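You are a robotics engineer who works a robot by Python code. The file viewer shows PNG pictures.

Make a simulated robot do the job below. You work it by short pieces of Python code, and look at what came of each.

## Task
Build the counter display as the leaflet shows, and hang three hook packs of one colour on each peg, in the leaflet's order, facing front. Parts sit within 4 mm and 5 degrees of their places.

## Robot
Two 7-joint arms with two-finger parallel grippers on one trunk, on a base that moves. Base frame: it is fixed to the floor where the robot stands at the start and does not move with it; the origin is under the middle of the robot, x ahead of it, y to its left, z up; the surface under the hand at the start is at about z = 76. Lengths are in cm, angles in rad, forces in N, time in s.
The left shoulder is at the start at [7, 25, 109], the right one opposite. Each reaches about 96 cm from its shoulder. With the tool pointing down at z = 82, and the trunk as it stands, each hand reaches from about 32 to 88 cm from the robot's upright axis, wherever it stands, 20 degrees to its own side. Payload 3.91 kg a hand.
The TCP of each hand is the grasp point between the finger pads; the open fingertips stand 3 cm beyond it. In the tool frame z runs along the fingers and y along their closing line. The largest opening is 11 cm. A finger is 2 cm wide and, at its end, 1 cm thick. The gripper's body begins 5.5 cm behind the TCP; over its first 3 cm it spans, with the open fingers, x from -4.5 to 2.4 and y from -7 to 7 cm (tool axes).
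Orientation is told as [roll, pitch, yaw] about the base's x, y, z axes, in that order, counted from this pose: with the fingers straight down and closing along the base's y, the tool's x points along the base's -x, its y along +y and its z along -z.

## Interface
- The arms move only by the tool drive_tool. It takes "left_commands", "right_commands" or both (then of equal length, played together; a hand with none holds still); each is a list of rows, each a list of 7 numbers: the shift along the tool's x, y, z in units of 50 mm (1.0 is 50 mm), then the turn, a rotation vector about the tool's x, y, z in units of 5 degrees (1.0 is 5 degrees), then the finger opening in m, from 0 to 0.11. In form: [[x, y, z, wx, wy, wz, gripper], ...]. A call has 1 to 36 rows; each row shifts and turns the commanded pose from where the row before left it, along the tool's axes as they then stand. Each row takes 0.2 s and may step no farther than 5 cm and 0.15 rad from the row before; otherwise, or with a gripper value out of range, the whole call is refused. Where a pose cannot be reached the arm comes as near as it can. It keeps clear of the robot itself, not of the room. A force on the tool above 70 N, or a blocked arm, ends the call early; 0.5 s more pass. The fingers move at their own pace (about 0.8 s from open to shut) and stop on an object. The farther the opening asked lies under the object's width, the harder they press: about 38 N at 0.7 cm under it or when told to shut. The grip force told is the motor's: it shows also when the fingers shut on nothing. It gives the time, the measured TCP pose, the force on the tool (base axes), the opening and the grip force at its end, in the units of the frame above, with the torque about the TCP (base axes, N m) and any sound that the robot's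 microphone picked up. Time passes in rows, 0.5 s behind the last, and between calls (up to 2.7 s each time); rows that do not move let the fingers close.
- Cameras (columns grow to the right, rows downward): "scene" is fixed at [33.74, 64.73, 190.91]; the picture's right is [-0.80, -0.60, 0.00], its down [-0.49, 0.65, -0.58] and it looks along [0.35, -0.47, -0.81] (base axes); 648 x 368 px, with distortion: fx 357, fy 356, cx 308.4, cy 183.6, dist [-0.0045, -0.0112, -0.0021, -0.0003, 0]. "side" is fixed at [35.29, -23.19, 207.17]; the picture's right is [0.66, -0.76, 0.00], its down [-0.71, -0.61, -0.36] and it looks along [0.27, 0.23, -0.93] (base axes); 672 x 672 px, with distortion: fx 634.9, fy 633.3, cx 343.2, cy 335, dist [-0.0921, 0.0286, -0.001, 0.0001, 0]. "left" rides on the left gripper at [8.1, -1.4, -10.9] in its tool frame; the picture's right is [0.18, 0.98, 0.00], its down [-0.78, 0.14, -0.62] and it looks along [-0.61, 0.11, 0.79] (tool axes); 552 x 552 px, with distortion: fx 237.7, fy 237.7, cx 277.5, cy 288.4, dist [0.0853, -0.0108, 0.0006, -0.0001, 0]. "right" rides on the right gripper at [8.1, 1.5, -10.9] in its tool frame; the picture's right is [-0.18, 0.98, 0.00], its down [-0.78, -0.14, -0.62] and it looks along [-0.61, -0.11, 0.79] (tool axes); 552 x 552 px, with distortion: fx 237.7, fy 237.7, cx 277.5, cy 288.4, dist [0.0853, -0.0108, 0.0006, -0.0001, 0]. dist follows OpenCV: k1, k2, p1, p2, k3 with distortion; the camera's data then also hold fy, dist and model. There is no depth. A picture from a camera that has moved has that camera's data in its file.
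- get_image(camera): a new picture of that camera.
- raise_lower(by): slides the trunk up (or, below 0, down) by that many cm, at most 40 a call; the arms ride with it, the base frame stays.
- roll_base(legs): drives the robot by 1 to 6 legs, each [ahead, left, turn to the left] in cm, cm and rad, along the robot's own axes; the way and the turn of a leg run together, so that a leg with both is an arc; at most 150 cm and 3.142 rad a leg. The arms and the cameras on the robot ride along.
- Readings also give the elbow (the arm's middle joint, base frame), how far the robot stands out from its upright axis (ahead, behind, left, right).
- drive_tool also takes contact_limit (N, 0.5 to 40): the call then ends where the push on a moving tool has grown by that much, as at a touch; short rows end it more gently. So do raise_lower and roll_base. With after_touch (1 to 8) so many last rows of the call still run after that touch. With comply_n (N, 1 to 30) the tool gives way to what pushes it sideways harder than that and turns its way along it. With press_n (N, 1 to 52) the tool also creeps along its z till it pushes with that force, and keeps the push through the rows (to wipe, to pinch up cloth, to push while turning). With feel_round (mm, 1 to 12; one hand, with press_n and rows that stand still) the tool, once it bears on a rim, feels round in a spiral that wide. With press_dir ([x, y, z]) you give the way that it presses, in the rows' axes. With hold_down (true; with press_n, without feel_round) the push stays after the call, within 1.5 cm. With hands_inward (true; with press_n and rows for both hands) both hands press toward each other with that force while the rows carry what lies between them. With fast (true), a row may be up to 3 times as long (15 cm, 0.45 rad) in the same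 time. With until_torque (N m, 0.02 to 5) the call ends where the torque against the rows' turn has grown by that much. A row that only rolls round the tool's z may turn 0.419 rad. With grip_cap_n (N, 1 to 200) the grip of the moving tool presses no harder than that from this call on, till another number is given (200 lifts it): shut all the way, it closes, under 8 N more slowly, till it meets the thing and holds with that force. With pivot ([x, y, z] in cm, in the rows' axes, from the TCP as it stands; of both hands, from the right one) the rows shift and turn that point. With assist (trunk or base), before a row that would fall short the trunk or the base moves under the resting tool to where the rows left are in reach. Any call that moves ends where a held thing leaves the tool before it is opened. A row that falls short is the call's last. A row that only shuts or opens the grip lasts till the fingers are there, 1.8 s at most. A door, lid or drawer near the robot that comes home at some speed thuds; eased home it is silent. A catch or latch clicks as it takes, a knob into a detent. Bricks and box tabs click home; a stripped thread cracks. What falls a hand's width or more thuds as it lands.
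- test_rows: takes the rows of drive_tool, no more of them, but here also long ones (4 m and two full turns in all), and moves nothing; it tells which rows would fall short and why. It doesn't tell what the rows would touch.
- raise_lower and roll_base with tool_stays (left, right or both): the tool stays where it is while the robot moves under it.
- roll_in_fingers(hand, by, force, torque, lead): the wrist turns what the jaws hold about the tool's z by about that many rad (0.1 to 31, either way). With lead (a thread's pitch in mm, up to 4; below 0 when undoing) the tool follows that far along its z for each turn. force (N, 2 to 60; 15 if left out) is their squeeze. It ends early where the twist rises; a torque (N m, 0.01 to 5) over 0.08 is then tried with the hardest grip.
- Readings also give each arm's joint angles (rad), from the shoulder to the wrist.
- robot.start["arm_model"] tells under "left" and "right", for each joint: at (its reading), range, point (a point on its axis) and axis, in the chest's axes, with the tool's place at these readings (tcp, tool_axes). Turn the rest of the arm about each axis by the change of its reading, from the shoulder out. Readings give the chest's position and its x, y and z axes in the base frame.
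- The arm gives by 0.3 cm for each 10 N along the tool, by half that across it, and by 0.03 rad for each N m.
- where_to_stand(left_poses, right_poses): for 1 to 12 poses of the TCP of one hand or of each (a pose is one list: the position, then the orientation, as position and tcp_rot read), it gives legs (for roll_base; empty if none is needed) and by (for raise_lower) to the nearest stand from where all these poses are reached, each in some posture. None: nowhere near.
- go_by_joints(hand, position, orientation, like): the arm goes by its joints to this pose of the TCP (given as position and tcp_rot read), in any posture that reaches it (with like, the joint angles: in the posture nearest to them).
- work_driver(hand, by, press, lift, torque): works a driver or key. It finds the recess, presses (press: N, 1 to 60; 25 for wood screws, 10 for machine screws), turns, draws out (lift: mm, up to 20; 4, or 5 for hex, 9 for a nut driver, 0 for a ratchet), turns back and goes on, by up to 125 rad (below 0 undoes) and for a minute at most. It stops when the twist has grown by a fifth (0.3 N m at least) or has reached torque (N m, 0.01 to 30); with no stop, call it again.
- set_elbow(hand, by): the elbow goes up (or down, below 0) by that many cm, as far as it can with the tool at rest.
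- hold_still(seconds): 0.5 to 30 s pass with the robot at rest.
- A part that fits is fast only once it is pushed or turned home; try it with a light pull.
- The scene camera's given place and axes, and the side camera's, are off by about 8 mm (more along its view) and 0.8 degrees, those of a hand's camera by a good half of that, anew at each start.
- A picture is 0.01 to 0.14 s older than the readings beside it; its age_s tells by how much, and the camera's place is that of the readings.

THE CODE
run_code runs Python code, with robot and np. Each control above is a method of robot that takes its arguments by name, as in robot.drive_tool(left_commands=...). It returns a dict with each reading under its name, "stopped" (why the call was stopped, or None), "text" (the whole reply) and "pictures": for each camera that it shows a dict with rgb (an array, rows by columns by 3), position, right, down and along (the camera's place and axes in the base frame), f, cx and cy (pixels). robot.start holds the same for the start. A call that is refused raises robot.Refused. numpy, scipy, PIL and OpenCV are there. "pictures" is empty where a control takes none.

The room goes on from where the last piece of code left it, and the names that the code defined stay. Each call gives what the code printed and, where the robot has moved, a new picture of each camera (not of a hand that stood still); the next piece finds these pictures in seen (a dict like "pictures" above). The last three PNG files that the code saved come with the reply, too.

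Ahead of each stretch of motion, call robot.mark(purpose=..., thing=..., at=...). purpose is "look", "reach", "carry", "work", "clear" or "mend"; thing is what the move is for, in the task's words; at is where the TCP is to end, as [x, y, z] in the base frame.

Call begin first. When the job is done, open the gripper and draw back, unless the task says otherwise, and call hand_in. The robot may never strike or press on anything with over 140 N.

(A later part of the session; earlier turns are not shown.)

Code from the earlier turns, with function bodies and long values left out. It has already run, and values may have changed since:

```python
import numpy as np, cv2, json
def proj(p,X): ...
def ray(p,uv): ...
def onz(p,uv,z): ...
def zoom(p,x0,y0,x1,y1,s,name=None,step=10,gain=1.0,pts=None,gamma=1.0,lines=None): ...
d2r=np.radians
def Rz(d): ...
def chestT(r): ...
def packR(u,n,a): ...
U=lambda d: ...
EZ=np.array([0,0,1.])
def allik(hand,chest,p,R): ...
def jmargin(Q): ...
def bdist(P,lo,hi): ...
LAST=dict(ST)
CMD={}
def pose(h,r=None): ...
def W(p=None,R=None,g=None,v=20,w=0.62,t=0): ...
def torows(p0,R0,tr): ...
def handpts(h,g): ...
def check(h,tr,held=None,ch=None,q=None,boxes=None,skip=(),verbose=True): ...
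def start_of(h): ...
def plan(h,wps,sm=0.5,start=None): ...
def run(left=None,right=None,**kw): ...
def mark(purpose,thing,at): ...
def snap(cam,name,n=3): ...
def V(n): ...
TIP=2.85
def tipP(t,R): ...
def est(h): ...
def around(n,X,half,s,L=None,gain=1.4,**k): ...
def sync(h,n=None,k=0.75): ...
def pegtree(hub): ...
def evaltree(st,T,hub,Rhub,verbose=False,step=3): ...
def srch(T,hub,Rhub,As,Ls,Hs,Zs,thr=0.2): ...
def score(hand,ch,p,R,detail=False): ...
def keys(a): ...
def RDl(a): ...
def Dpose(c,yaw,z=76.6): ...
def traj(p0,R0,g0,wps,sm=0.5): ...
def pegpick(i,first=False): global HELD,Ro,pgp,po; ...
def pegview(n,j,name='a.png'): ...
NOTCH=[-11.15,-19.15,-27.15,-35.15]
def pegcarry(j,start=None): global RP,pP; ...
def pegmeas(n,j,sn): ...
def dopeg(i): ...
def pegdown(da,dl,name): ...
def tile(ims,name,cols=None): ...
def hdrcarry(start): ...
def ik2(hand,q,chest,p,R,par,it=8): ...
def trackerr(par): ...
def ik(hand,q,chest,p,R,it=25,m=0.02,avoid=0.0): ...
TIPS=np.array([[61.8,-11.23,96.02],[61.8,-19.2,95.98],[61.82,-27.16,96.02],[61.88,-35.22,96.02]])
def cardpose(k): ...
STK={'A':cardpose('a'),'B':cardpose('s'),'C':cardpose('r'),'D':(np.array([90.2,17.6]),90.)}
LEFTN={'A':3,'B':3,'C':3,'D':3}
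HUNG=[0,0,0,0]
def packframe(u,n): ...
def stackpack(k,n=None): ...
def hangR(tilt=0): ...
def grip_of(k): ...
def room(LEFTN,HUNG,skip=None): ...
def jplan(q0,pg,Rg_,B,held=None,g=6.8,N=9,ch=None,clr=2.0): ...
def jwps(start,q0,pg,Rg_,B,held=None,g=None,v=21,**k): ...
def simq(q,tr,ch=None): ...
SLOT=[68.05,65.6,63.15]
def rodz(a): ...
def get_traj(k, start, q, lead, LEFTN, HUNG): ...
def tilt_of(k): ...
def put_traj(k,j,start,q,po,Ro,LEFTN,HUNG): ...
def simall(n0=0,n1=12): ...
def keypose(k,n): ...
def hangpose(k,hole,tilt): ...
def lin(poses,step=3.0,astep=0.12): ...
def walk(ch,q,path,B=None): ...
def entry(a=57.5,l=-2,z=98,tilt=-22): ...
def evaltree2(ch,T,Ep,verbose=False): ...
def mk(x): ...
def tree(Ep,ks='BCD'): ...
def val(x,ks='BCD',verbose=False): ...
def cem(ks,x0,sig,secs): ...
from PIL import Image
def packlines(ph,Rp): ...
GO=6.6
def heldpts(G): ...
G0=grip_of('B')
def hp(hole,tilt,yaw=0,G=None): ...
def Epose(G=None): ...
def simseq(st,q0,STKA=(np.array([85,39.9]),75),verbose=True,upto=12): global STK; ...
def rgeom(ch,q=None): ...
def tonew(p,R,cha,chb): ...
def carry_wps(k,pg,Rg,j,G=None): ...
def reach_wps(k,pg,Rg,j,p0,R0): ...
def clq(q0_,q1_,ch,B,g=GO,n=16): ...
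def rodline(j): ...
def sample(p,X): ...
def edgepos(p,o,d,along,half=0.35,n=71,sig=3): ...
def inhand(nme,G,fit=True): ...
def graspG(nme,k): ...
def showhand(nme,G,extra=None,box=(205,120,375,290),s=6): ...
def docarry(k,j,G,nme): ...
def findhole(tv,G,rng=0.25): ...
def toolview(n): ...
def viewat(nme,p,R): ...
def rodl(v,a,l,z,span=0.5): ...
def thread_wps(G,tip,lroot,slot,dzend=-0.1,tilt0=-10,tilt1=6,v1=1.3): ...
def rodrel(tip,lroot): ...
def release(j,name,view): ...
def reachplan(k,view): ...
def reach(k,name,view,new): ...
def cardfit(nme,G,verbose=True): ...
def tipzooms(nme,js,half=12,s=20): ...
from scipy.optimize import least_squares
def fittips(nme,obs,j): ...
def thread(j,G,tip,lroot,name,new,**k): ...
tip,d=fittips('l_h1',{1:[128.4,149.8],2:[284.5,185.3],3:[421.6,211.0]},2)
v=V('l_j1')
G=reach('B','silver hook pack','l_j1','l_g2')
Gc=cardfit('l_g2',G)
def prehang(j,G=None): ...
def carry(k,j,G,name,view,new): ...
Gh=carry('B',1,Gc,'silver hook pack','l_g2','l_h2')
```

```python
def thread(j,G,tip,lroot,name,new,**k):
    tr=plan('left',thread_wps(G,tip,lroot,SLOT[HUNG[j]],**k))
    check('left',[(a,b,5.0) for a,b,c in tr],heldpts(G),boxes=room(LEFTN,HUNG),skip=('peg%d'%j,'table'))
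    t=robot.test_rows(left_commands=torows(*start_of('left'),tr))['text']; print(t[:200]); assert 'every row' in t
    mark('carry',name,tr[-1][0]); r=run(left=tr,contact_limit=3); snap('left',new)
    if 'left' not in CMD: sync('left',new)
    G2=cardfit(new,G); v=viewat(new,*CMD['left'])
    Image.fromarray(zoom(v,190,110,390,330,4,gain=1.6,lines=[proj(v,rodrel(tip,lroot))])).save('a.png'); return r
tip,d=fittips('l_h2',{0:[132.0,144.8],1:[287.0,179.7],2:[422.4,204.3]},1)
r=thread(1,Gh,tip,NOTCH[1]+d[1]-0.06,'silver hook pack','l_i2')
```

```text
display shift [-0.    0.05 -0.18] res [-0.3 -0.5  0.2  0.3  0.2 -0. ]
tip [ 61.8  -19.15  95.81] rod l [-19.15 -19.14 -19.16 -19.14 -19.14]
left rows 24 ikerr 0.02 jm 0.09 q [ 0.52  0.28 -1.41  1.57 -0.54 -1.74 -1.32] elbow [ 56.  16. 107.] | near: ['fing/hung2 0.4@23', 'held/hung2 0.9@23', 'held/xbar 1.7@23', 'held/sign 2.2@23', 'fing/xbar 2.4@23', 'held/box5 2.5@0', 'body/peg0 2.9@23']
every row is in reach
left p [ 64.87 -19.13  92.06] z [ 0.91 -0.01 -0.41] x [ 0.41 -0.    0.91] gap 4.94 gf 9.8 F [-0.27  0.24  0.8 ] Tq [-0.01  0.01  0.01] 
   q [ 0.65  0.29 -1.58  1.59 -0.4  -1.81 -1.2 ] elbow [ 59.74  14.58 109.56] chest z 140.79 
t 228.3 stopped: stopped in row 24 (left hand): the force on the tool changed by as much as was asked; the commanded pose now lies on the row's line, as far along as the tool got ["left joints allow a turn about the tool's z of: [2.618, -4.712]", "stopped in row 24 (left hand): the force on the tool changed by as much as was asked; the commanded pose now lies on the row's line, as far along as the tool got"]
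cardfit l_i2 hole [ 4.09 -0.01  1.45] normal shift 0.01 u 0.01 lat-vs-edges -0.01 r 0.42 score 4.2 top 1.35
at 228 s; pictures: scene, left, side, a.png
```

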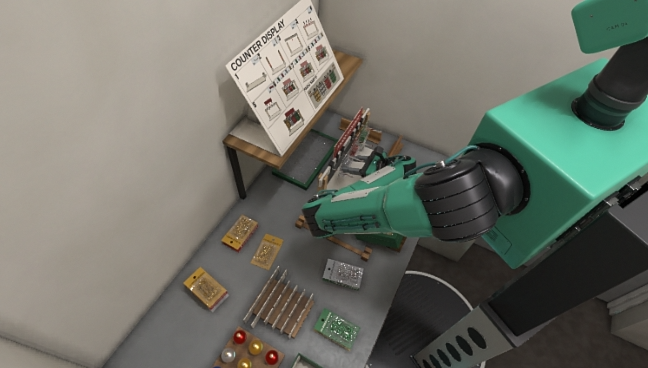

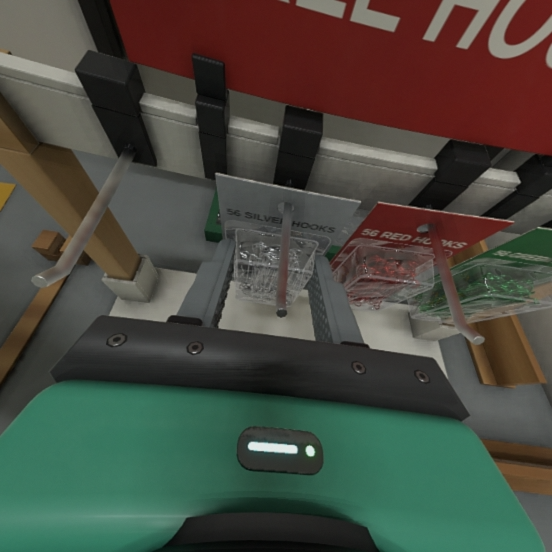

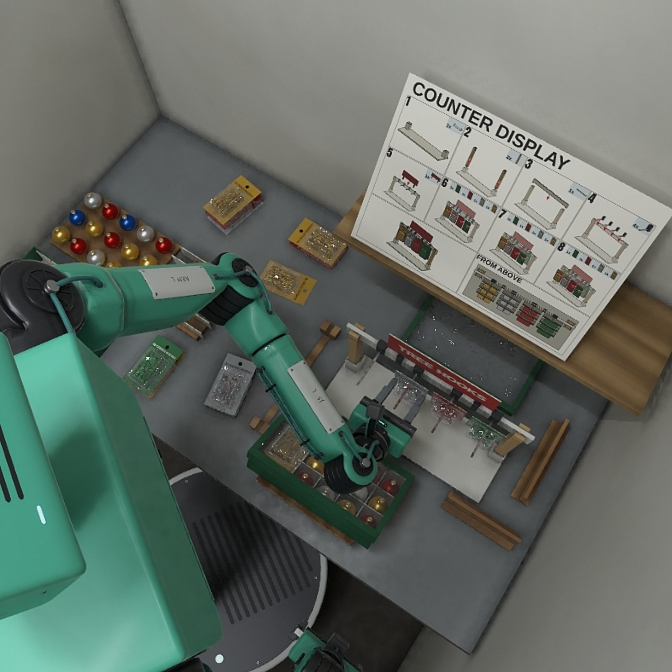

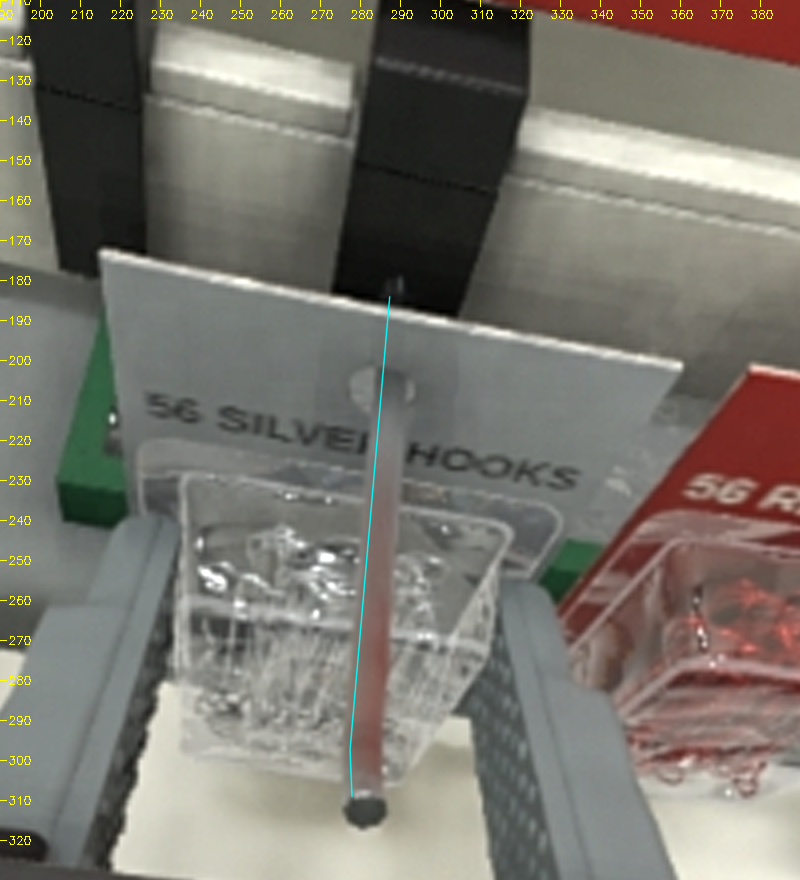

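```python
def release(j,name,view):
    p,R=CMD['left']; back=hp([58.6,p[1],96.8],-8)
    tr=[(p,R,GO)]+traj(p,R,GO,[W(t=0.1),W(p+[-2,0,0.2],v=8),W(*back,v=16)])
    check('left',tr,boxes=room(LEFTN,HUNG),skip=('table','peg%d'%j,'hung%d'%j))
    mark('clear',name,back[0]); r=run(left=tr); HUNG[j]+=1; snap('left',view); return r
r=release(1,'silver hook pack','l_j2')
v=V('l_j2'); Image.fromarray(zoom(v,130,40,460,300,3,gain=1.5)).save('b.png')
ch=chestT(LAST); cA,yA=STK['A']
for lean in (-35,-25,-15,0,8):
    R=packR(U(yA),EZ,lean); p=tipP([*cA,76.3+abs(np.sin(d2r(lean)))],R)
    Q,E,sh=allik('left',ch,p,R); k=(Q[:,5]<0)&(Q[:,1]<1.8)&(Q[:,6]<0)&(Q[:,2]<0.8)
    if k.any(): i=np.argmax(np.where(k,jmargin(Q),-9)); print(lean,Q[i],E[i].round(),jmargin(Q[i]))
    else: print(lean,'none')
```

```text
left rows 8 ikerr 0.01 jm 0.07 q [ 0.49  0.23 -1.44  1.78 -0.36 -1.93 -1.33] elbow [ 54.  15. 106.] | near: ['fing/hung2 0.1@1', 'fing/xbar 2.6@0', 'body/peg0 2.9@0', 'fing/peg0 2.9@2', 'fing/peg2 3.0@2', 'body/peg2 3.0@0']
left p [ 54.84 -19.17  94.28] z [ 0.79  0.   -0.61] x [0.61 0.01 0.79] gap 6.64 gf 0.0 F [ 0.46 -0.36  0.1 ] Tq [0.04 0.02 0.  ] 
   q [ 0.56  0.23 -1.52  1.78 -0.28 -1.96 -1.25] elbow [ 56.35  13.85 107.73] chest z 140.79 | off cmd [-0.07 -0.03 -0.13] [-0.18 -0.14  0.34] deg
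t 230.7 stopped: None ["left joints allow a turn about the tool's z of: [2.793, -4.363]"]
-35 [ 0.09  1.22 -1.04  1.22 -0.15 -0.17 -1.28] [ 56.  49. 126.] 1.1890458593871056
-25 [ 0.49  1.26 -1.53  1.19  0.91 -0.15 -2.17] [ 60.  47. 128.] 0.8343234301742375
-15 [ 0.48  1.23 -1.42  1.12  1.55 -0.38 -2.85] [ 60.  46. 127.] 0.15223764254458327
0 none
8 none
at 231 s; pictures: scene, left, side, b.png
```

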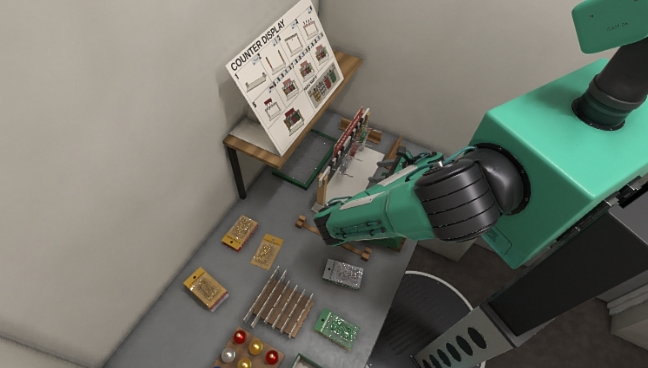

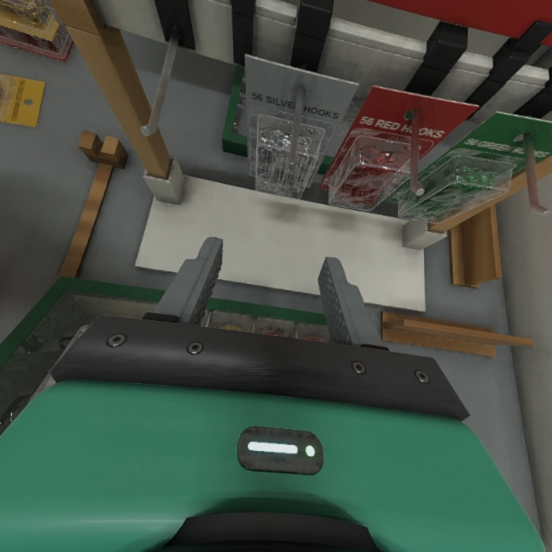

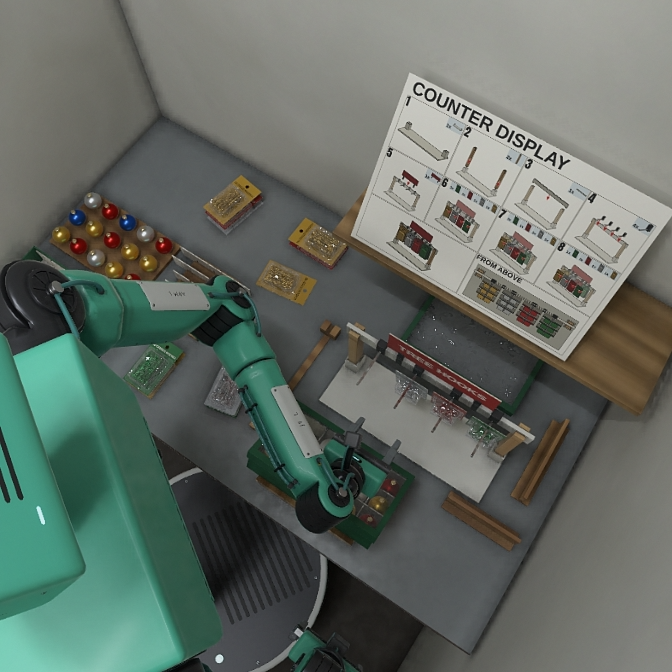

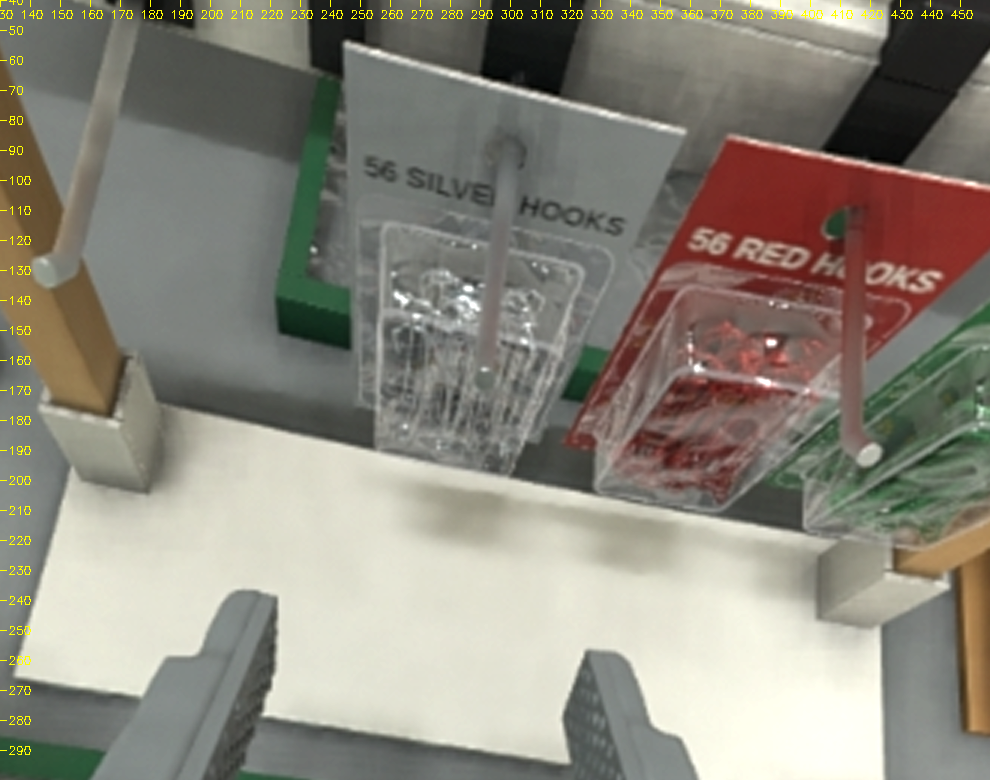

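```python
ch=chestT(LAST); qn=np.array(LAST['left_joint angles']); pn,Rn=CMD['left']
def stackgrip(c,yaw,lean,dz=0.0,off=1.3):
    R=packR(U(yaw),EZ,lean); return tipP(np.array([*c,76.1+dz+abs(np.sin(d2r(lean)))])+off*U(yaw),R),R
B=room(LEFTN,HUNG,'A')
for lean in (-18,-22,-26):
    p,R=stackgrip(cA,yA,lean,0.8); pu=p+[0,0,8]
    tr=traj(pn,Rn,9.6,[W(*hp([60,0,99],-18),v=24),W(pu,R,v=24),W(p,R,v=10)]); print(lean,end=' '); q=check('left',tr,None,ch,qn,B,skip=('stackA',))
    for cF,yF in (([82,38.],80),([82,37.],100)):
        wp=[W(*stackgrip(cA+(np.array(cF)-cA)*t,yA+(yF-yA)*t,lean),v=6,w=0.55) for t in np.linspace(0,1,7)[1:]]
        t2=traj(p,R,7,wp); print('   turn',end=' '); q2=check('left',t2,None,ch,q,B,skip=('stackA','table'))
        old=STK['A']; STK['A']=(np.array(cF),yF); pg,Rg=keypose('A',3); STK['A']=old
        t3=traj(*t2[-1][:2],9,[W(t2[-1][0]+[0,0,5],v=10),W(pg+[0,0,1.5],Rg),W(pg,Rg)]); print('   regrip',end=' '); q3=check('left',t3,None,ch,q2,B,skip=('stackA','table'))
        t4=traj(pg,Rg,5,carry_wps('A',pg,Rg,0)); print('   carry',end=' '); q4=check('left',t4,heldpts(G0),ch,q3,B,skip=('stackA','table'))
```

```text
-18 left rows 22 ikerr 0.01 jm 0.06 q [ 0.42  1.22 -1.31  1.11  1.48 -0.36 -2.82] elbow [ 60.  47. 127.] | near: ['fing/table 0.7@21']
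   turn left rows 17 ikerr 0.00 jm 0.21 q [ 0.37  1.15 -1.16  1.23  1.   -0.93 -0.9 ] elbow [ 59.  45. 124.] | near: []
   regrip left rows 13 ikerr 0.01 jm 0.53 q [ 0.16  1.21 -0.87  0.92  2.33 -0.99 -2.11] elbow [ 57.  48. 126.] | near: []
   carry left rows 24 ikerr 0.02 jm 0.16 q [ 0.24  0.38 -1.22  1.96 -0.52 -1.82 -1.5 ] elbow [ 50.  25. 104.] | near: ['held/peg0 1.8@23', 'held/box5 2.3@21']
   turn left rows 20 ikerr 0.00 jm 0.21 q [ 0.39  1.1  -1.11  1.17  1.09 -1.04 -0.66] elbow [ 60.  44. 123.] | near: []
   regrip left rows 13 ikerr 0.01 jm 0.42 q [-0.03  1.28 -0.77  1.11  2.44 -0.71 -1.84] elbow [ 55.  50. 128.] | near: []
   carry left rows 26 ikerr 0.02 jm 0.19 q [ 0.16  0.35 -1.14  1.96 -0.59 -1.78 -1.57] elbow [ 47.  25. 103.] | near: ['held/peg0 1.8@25', 'held/box5 2.3@23']
-22 left rows 22 ikerr 0.02 jm 0.06 q [ 0.43  1.24 -1.37  1.15  1.34 -0.25 -2.66] elbow [ 59.  47. 128.] | near: ['fing/table 0.7@21']
   turn left rows 17 ikerr 0.01 jm 0.38 q [ 0.29  1.11 -1.03  1.23  0.88 -1.02 -0.86] elbow [ 58.  45. 123.] | near: []
   regrip left rows 13 ikerr 0.01 jm 0.63 q [ 0.09  1.19 -0.72  0.92  2.23 -1.02 -2.08] elbow [ 56.  48. 125.] | near: []
   carry left rows 24 ikerr 0.02 jm 0.19 q [ 0.18  0.36 -1.16  1.96 -0.57 -1.79 -1.55] elbow [ 47.  25. 104.] | near: ['held/peg0 1.8@23', 'held/box5 2.3@21']
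   turn left rows 20 ikerr 0.01 jm 0.38 q [ 0.32  1.06 -0.98  1.16  0.97 -1.15 -0.66] elbow [ 59.  44. 121.] | near: []
   regrip left rows 13 ikerr 0.01 jm 0.54 q [-0.13  1.24 -0.59  1.11  2.32 -0.75 -1.78] elbow [ 54.  51. 127.] | near: []
   carry left rows 26 ikerr 39.94 jm 0.01 q [-1.14  2.56  0.06  2.41  2.85  0.97 -2.99] elbow [ 73.  21. 153.] | near: ['held/peg0 1.8@25', 'held/box5 2.3@23']
-26 left rows 22 ikerr 0.01 jm 0.06 q [ 0.44  1.25 -1.43  1.17  1.01 -0.16 -2.31] elbow [ 59.  47. 128.] | near: ['fing/table 0.7@21']
   turn left rows 17 ikerr 0.02 jm 0.73 q [ 0.2   1.05 -0.86  1.24  0.74 -1.13 -0.86] elbow [ 57.  45. 121.] | near: []
   regrip left rows 14 ikerr 0.01 jm 0.77 q [-0.    1.14 -0.51  0.92  2.09 -1.08 -2.04] elbow [ 55.  48. 123.] | near: []
   carry left rows 24 ikerr 0.01 jm 0.19 q [ 0.09  0.32 -1.06  1.96 -0.64 -1.74 -1.63] elbow [ 44.  26. 103.] | near: ['held/peg0 1.8@23', 'held/box5 2.3@21']
   turn left rows 20 ikerr 0.02 jm 0.73 q [ 0.25  0.99 -0.81  1.14  0.82 -1.27 -0.68] elbow [ 58.  43. 119.] | near: []
   regrip left rows 14 ikerr 0.01 jm 0.69 q [-0.24  1.15 -0.32  1.11  2.1  -0.83 -1.7 ] elbow [ 52.  51. 124.] | near: []
   carry left rows 26 ikerr 0.02 jm 0.02 q [ 0.1   0.32 -1.07  1.96 -0.64 -1.74 -1.63] elbow [ 44.  26. 103.] | near: ['held/peg0 1.8@25', 'held/box5 2.3@23']
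at 231 s; pictures: none, as the robot has not moved
```

```python
lean=-22
p,R=stackgrip(cA,yA,lean,0); HP=handpts('left',9.6)
X=(HP['body']@R.T+p-[*cA,0])@Rz(yA); print('body-blister',bdist(X,[-4.95,-2.5,76],[2.15,2.5,83.1]).min(),'body-card',bdist(X,[-6.1,-3.5,76],[6.1,3.5,80.9]).min())
def trace(q,tr):
    Q=[]
    for p,R,g in tr: q,e,_=ik('left',q,ch,p,R,avoid=1); Q.append(q)
    return np.array(Q)
p,R=stackgrip(cA,yA,lean,0.8)
trA=traj(pn,Rn,9.6,[W(*hp([60,0,99],-18),v=24),W(p+[0,0,8],R,v=24),W(p,R,v=10)]); Q=trace(qn,trA); print(Q[::3]); q=Q[-1]
for cF,yF in (([82,38.],80),([81.5,37.],70),([81,36.],60),([81,36.],50)):
    wp=[W(*stackgrip(cA+(np.array(cF)-cA)*t,yA+(yF-yA)*t,lean),v=6,w=0.55) for t in np.linspace(0,1,7)[1:]]
    t2=traj(p,R,7,wp); q2=trace(q,t2)[-1]
    old=STK['A']; STK['A']=(np.array(cF),yF); pg,Rg=keypose('A',3); p1,R1=keypose('A',1); STK['A']=old
    t3=traj(*t2[-1][:2],9,[W(t2[-1][0]+[0,0,5],v=10),W(pg+[0,0,1.5],Rg),W(pg,Rg)]); Q3=trace(q2,t3)
    Q4=trace(Q3[-1],traj(pg,Rg,5,carry_wps('A',pg,Rg,0)))
    Q5=trace(np.array([.5,.25,-1.45,1.78,-.3,-1.92,-1.3]),traj(pn,Rn,6,[W(*Epose(),v=24),W(p1+[0,0,10],R1,v=24),W(p1,R1)]))
    print(cF,yF,'regrip',Q3[-1],'min|q6| %.2f %.2f %.2f'%(np.abs(Q3[:,5]).min(),np.abs(Q4[:,5]).min(),np.abs(Q5[:,5]).min()),'bottom',Q5[-1],'maxq5 %.2f minq7 %.2f'%(Q5[:,4].max(),Q5[:,6].min()))
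```

```text
body-blister 0.21753595485040478 body-card 2.096284979417847
[[ 0.53  0.25 -1.5   1.8  -0.3  -1.95 -1.28]
 [ 0.38  0.54 -1.39  2.13 -0.29 -1.92 -1.33]
 [ 0.28  0.94 -1.27  2.29 -0.14 -1.64 -1.3 ]
 [ 0.27  1.28 -1.21  2.17  0.06 -1.15 -1.31]
 [ 0.3   1.44 -1.22  1.9   0.29 -0.68 -1.5 ]
 [ 0.42  1.44 -1.31  1.49  0.98 -0.36 -2.24]
 [ 0.44  1.32 -1.36  1.25  1.27 -0.29 -2.58]
 [ 0.43  1.24 -1.37  1.15  1.34 -0.25 -2.66]]
[82, 38.0] 80 regrip [ 0.09  1.19 -0.72  0.92  2.23 -1.02 -2.08] min|q6| 0.79 0.50 0.49 bottom [ 0.28  1.1  -1.04  0.72  2.41 -1.01 -2.23] maxq5 2.44 minq7 -2.23
[81.5, 37.0] 70 regrip [ 0.17  1.17 -0.79  0.9   2.17 -1.1  -2.18] min|q6| 0.81 0.60 0.57 bottom [ 0.33  1.07 -1.04  0.69  2.3  -1.09 -2.32] maxq5 2.33 minq7 -2.32
[81, 36.0] 60 regrip [ 0.25  1.15 -0.85  0.89  2.1  -1.17 -2.28] min|q6| 0.81 0.68 0.64 bottom [ 0.38  1.04 -1.06  0.67  2.2  -1.16 -2.41] maxq5 2.23 minq7 -2.41
[81, 36.0] 50 regrip [ 0.34  1.12 -0.91  0.83  2.03 -1.26 -2.41] min|q6| 0.80 0.75 0.71 bottom [ 0.44  1.   -1.07  0.6   2.11 -1.25 -2.54] maxq5 2.13 minq7 -2.54
at 231 s; pictures: none, as the robot has not moved
```

```python
lean=-21; OFF=-1.2
p,R=stackgrip(cA,yA,lean,0,OFF); X=(HP['body']@R.T+p-[*cA,0])@Rz(yA); print('body-blister',bdist(X,[-4.95,-2.5,76],[2.15,2.5,83.05]).min())
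sync('left','l_j2',0.6)
p,R=stackgrip(cA,yA,lean,0.7,OFF)
tr=plan('left',[W(*hp([60,0,99],-18),v=24),W(p+[0,0,8],R,g=9.6,v=26),W(p+[0,0,2],R,v=14),W(p,R,v=6)])
check('left',tr,boxes=room(LEFTN,HUNG,'A'),skip=('stackA',))
t=robot.test_rows(left_commands=torows(*start_of('left'),tr))['text']; print(t[:300]); assert 'every row' in t
mark('reach','stack of hook packs',p-[0,0,0.7]); r=run(left=tr)
snap('left','l_a0'); sync('left','l_a0',0.6); v=V('l_a0')
Image.fromarray(zoom(v,120,120,440,420,4,gain=1.5,lines=[proj(v,l) for n in (1,2,3) for l in packlines(*stackpack('A',n))[:1]])).save('a.png')
```

```text
body-blister 1.2037645107969297
left rows 21 ikerr 0.02 jm 0.06 q [ 0.38  1.27 -1.37  1.21  1.22 -0.24 -2.52] elbow [ 59.  48. 128.] | near: ['fing/table 0.6@20']
every row is in reach
left p [85.01 40.19 80.  ] z [ 0.36 -0.06 -0.93] x [ 0.92 -0.16  0.36] gap 9.64 gf 0.1 F [ 0.52  0.94 -0.7 ] Tq [-0.02  0.02  0.  ] 
   q [ 0.55  1.29 -1.59  1.24  1.13 -0.2  -2.36] elbow [ 60.31  47.79 129.45] chest z 140.83 | off cmd [ 0.11 -0.03  0.18] [ 0.03 -0.15  0.06] deg
t 236.0 stopped: None ["left joints allow a turn about the tool's z of: [2.967, -6.283]"]
at 236 s; pictures: scene, left, side, a.png
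```

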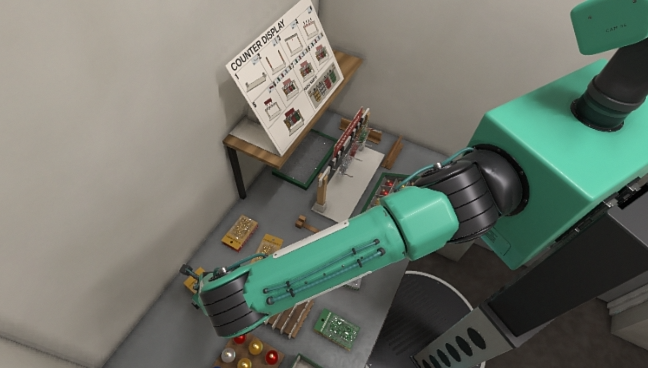

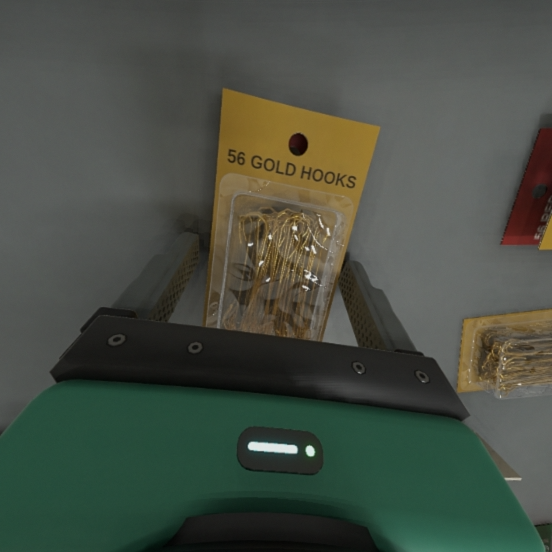

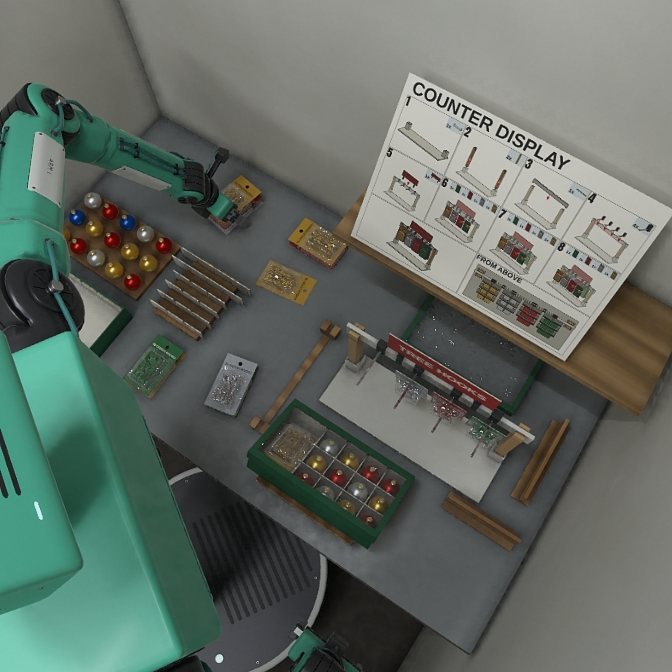

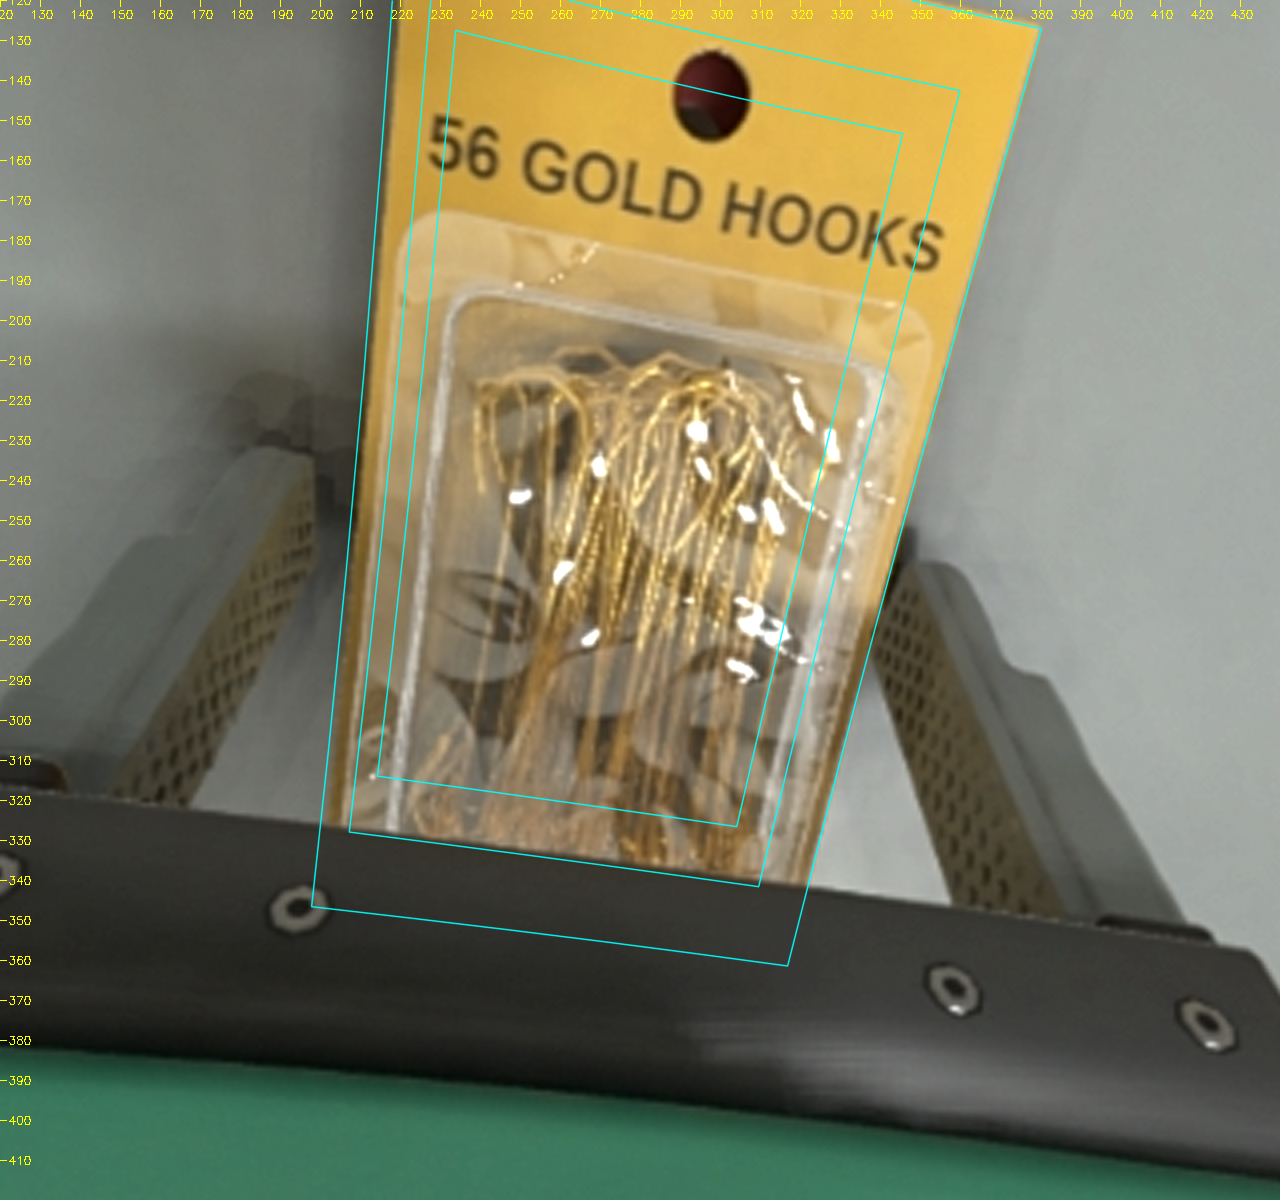

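```python
p,R=CMD['left']
tr=plan('left',[W(p-[0,0,1.3],R,v=1.0)],sm=0.2)
mark('reach','stack of hook packs',p-[0,0,0.8]); r=run(left=tr,contact_limit=3)
pm,Rm=pose('left'); print('tip low corner z',(pm+Rm@[-1,0,TIP])[2])
CMD['left']=(pm,R)
r=run(left=[(pm,R,0.0)],grip_cap_n=14)
snap('left','l_a1')
```

```text
left p [84.96 40.11 79.23] z [ 0.36 -0.06 -0.93] x [ 0.92 -0.16  0.36] gap 9.67 gf 0.6 F [ 0.51 -0.77  1.2 ] Tq [-0.04 -0.05  0.03] 
   q [ 0.55  1.27 -1.6   1.22  1.15 -0.19 -2.37] elbow [ 60.26  47.21 129.22] chest z 140.83 
t 238.0 stopped: stopped in row 8 (left hand): the force on the tool changed by as much as was asked; the commanded pose now lies on the row's line, as far along as the tool got ["left joints allow a turn about the tool's z of: [3.142, -6.283]", "stopped in row 8 (left hand): the force on the tool changed by as much as was asked; the commanded pose now lies on the row's line, as far along as the tool got"]
tip low corner z 76.21125163305784
left p [84.94 40.13 79.23] z [ 0.35 -0.06 -0.93] x [ 0.92 -0.16  0.36] gap 6.95 gf 11.6 F [-0.62 -0.12  1.5 ] Tq [-0.03 -0.05  0.01] 
   q [ 0.56  1.27 -1.61  1.21  1.18 -0.19 -2.4 ] elbow [ 60.5   47.27 129.44] chest z 140.83 | off cmd [-0.03  0.02  0.  ] [-0.09  0.24 -0.18] deg
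t 240.5 stopped: None ["left joints allow a turn about the tool's z of: [3.142, -6.283]"]
at 240 s; pictures: scene, left, side
```

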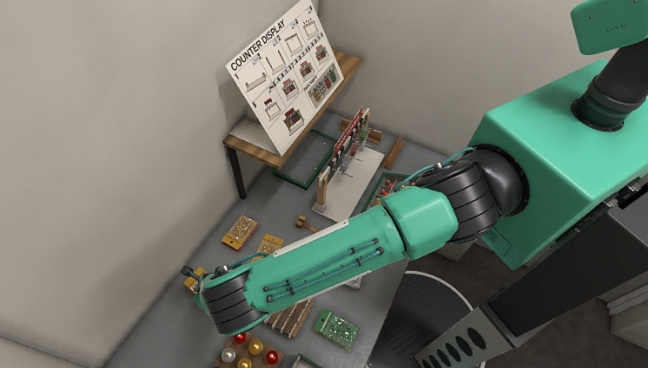

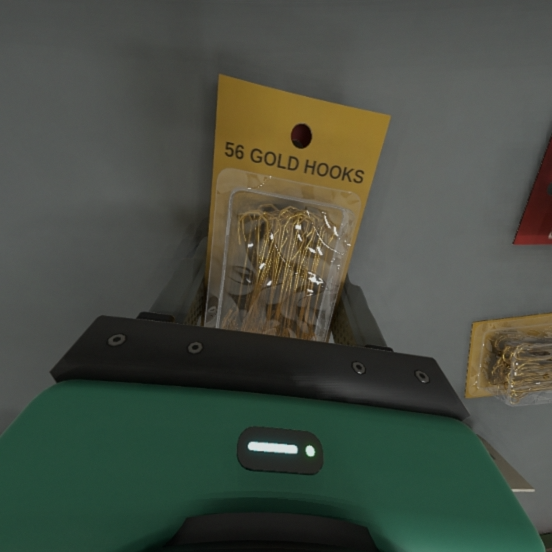

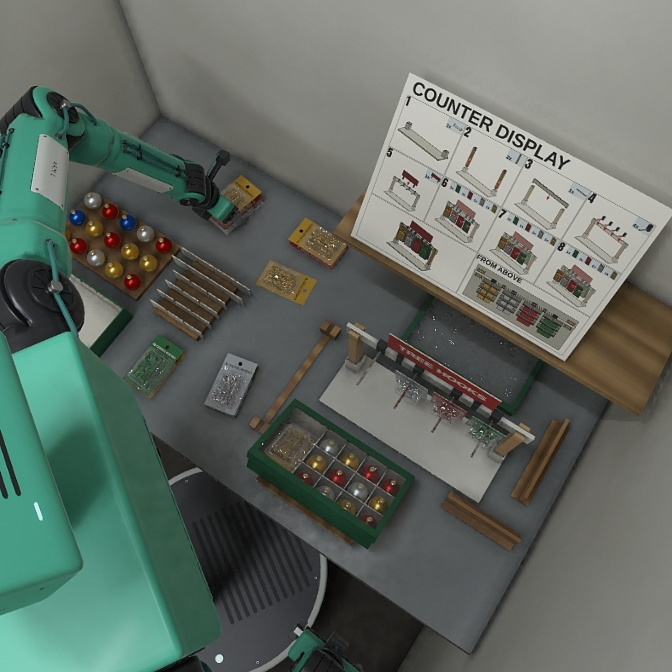

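```python
p,R=CMD['left']; cF,yF=np.array([81.5,37.]),70.
def moved(t):
    M=Rz((yF-yA)*t); c=cA+(cF-cA)*t
    return np.array([*c,0])+M@(p-[*cA,0]),M@R
tr=plan('left',[W(*moved(t),v=6,w=0.48) for t in np.linspace(0,1,9)[1:]],sm=0.6)
check('left',[(a,b,7) for a,b,c in tr],boxes=room(LEFTN,HUNG,'A'),skip=('stackA','table'))
t=robot.test_rows(left_commands=torows(*start_of('left'),tr))['text']; print(t[:300]); assert 'every row' in t
mark('work','stack of hook packs',tr[-1][0]); r=run(left=tr)
snap('left','l_a2'); s=snap('side','s_a2'); c=snap('scene','c_a2')
STK['A']=(cF,yF)
L=[l for n in (1,2,3) for l in packlines(*stackpack('A',n))[:1]]
tile([around('s_a2',[*cF,79],50,8,L=L),around('c_a2',[*cF,79],40,10,L=L)],'a.png')
```

```text
left rows 18 ikerr 0.01 jm 0.62 q [ 0.37  1.13 -1.18  1.34  0.83 -0.98 -0.87] elbow [ 59.  45. 124.] | near: ['fing/div 3.0@17']
every row is in reach
left p [80.82 35.2  79.08] z [ 0.12  0.34 -0.93] x [0.32 0.88 0.36] gap 6.95 gf 11.2 F [1.64 0.2  1.9 ] Tq [-0.   -0.02  0.  ] 
   q [ 0.36  1.15 -1.16  1.35  0.82 -0.98 -0.86] elbow [ 59.42  45.66 124.25] chest z 140.83 | off cmd [-0.05  0.25 -0.15] [-0.11  0.01 -0.12] deg
t 244.2 stopped: None ["left joints allow a turn about the tool's z of: [2.269, -6.283]"]
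at 244 s; pictures: scene, left, side, a.png
```

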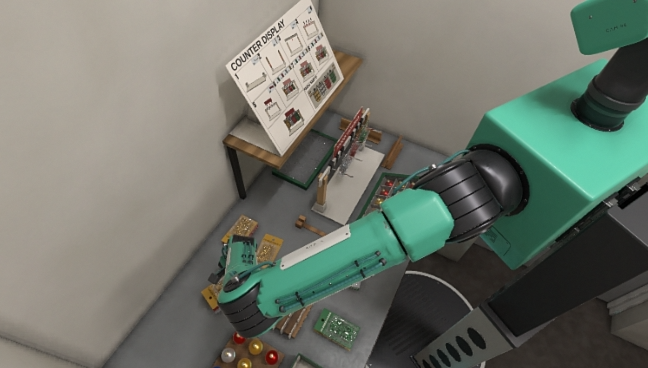

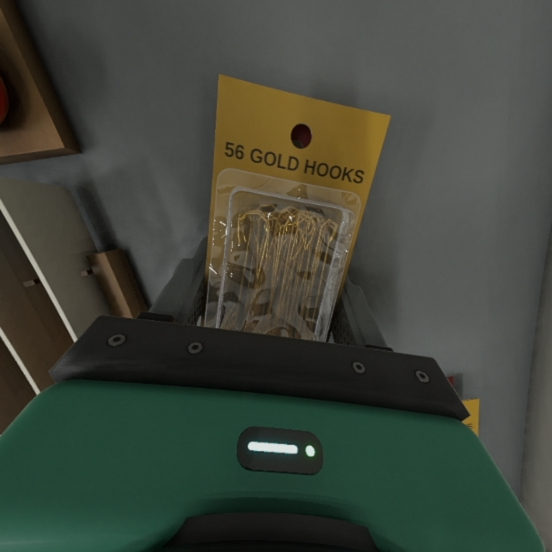

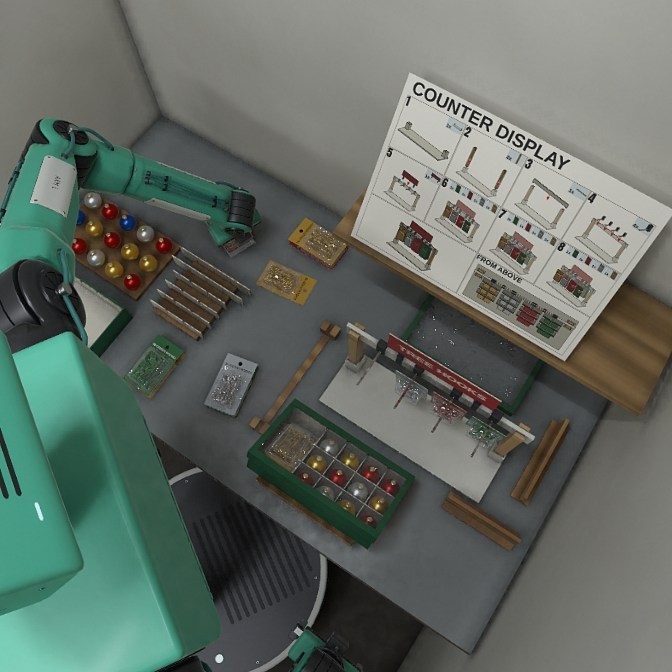

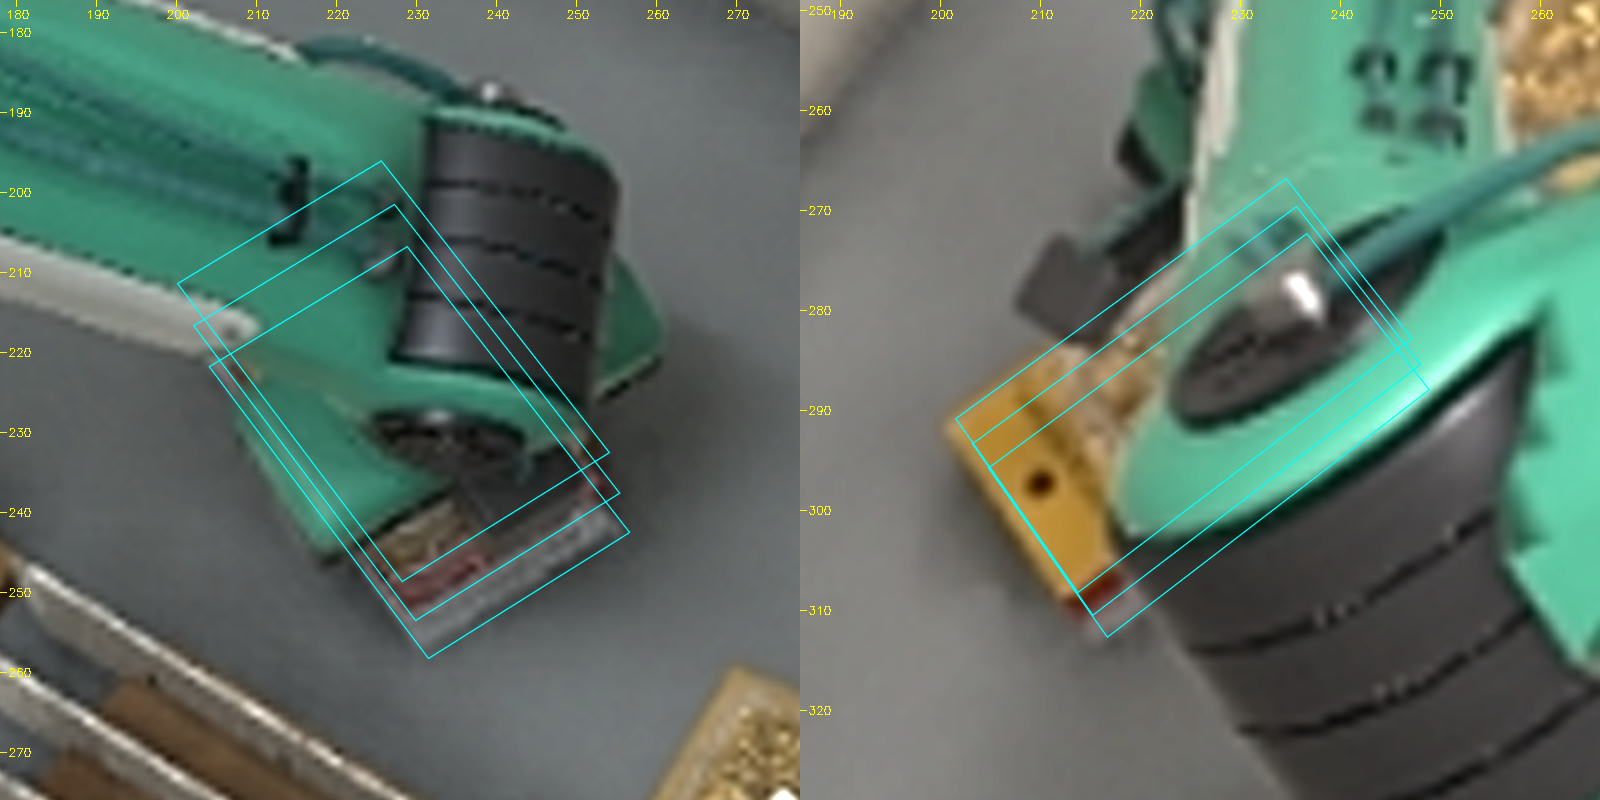

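```python
sync('left','l_a2',0.6); v=viewat('l_a2',*CMD['left'])
h=onz(v,[301.0,136.0],80.83); a_=onz(v,[218.8,74.3],80.83); b_=onz(v,[390.8,115.2],80.83); d_=a_-b_
yw=np.degrees(np.arctan2(d_[1],d_[0]))-90; print(h,np.linalg.norm(d_),yw)
STK['A']=(h[:2]-4.8*U(70.)[:2],70.); print(STK['A'])
pg,Rg=keypose('A',3); p,R=CMD['left']
tr=[(p,R,8.6)]+traj(p,R,8.6,[W(p+[0,0,2.0],R,v=8),W(pg,Rg,v=10,w=0.62)])
check('left',tr,boxes=room(LEFTN,HUNG,'A'),skip=('stackA','table'))
mb=9
for pp,RR,g in tr:
    X=(np.vstack([handpts('left',8.6)[k] for k in('body','cam')])@RR.T+pp-[*STK['A'][0],0])@Rz(70.); mb=min(mb,bdist(X,[-4.95,-2.5,76],[2.15,2.5,83.05]).min())
print('palm-blister',mb)
t=robot.test_rows(left_commands=torows(*start_of('left'),tr))['text']; print(t[:300]); assert 'every row' in t
mark('reach','gold hook pack',pg); r=run(left=tr+[(pg,Rg,0.0)],grip_cap_n=12)
snap('left','l_g3'); G=graspG('l_g3','A'); Gc=cardfit('l_g3',G); Image.fromarray(showhand('l_g3',Gc,box=(205,90,375,290),s=4)).save('a.png')
```

```text
[83.24 41.71 80.83] 6.896993631820276 70.40286084377408
(array([81.6, 37.2]), 70.0)
left rows 12 ikerr 0.02 jm 0.64 q [ 0.22  1.19 -0.88  0.9   2.22 -1.08 -2.2 ] elbow [ 58.  48. 125.] | near: ['fing/div 2.2@0', 'body/div 3.0@0']
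palm-blister 1.2281597194767926
every row is in reach
left p [82.32 39.03 84.15] z [-0.17 -0.47 -0.87] x [ 0.3   0.81 -0.5 ] gap 4.93 gf 10.5 F [ 0.12  0.19 -0.6 ] Tq [ 0.02 -0.01 -0.01] 
   q [ 0.18  1.19 -0.84  0.92  2.21 -1.08 -2.19] elbow [ 57.46  47.92 124.93] chest z 140.83 | off cmd [0.06 0.02 0.  ] [ 0.05 -0.12 -0.05] deg
t 250.0 stopped: None ["left joints allow a turn about the tool's z of: [0.873, -5.411]"]
plane offset -0.05
hole shift u 0.07 lat 0.02 r 0.45 score 7.2 | width 6.97 centre -0.01 top 1.42 yaw 0.3 hole in tool [ 4.24 -0.02  1.45]
cardfit l_g3 hole [ 4.25 -0.02  1.36] normal shift 0.06 u -0.01 lat-vs-edges 0.01 r 0.43 score 7.2 top 1.42
at 250 s; pictures: scene, left, side, a.png
```

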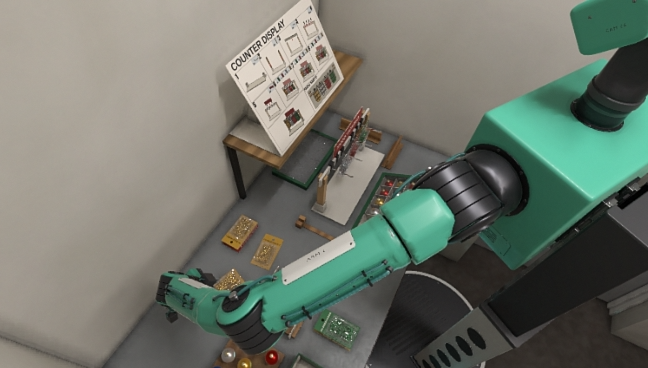

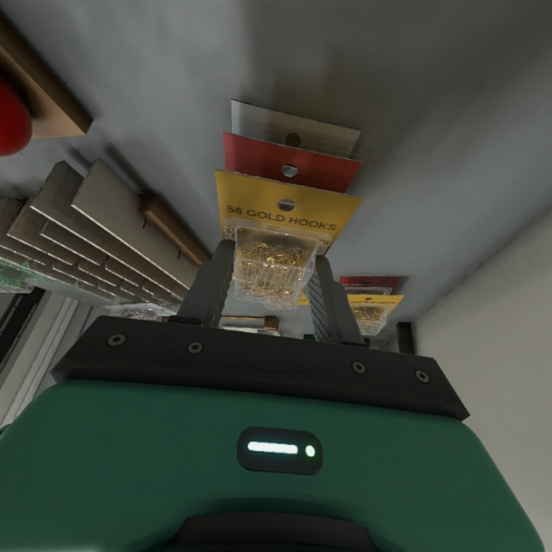

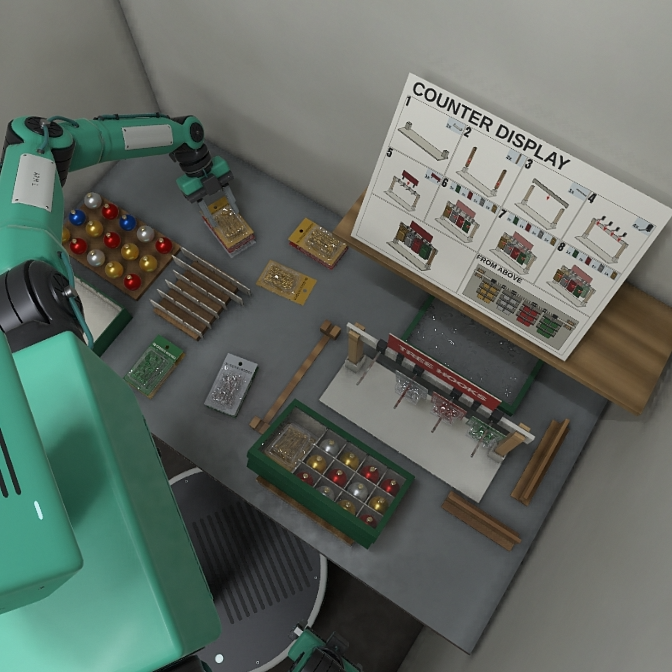

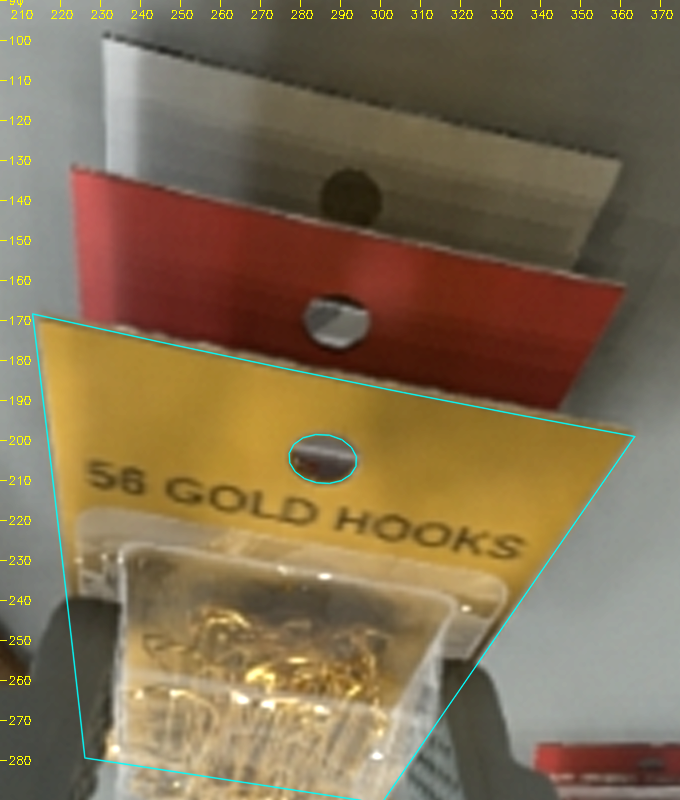

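```python
Gh=carry('A',0,Gc,'gold hook pack','l_g3','l_h3')
```

```text
left rows 23 ikerr 0.01 jm 0.16 q [ 0.24  0.37 -1.23  1.95 -0.52 -1.82 -1.5 ] elbow [ 50.  25. 104.] | near: ['held/peg0 1.8@22', 'held/box5 2.3@20']
every row is in reach
left p [ 56.11 -11.17  93.9 ] z [ 0.77 -0.   -0.64] x [ 0.64 -0.    0.77] gap 4.94 gf 11.0 F [ 0.45  0.35 -0.4 ] Tq [0.   0.01 0.01] 
   q [ 0.28  0.39 -1.28  1.96 -0.49 -1.84 -1.46] elbow [ 51.2   24.54 104.86] chest z 140.73 | off cmd [ 0.08  0.08 -0.08] [ 0.16 -0.06 -0.17] deg
t 255.5 stopped: None ["left joints allow a turn about the tool's z of: [2.793, -3.84]"]
cardfit l_h3 hole [ 4.3  -0.01  1.33] normal shift 0.00 u 0.05 lat-vs-edges -0.03 r 0.43 score 10.6 top 1.30
0 [289.18 174.01]
1 [428.6 200.4]
at 256 s; pictures: scene, left, side, a.png
```

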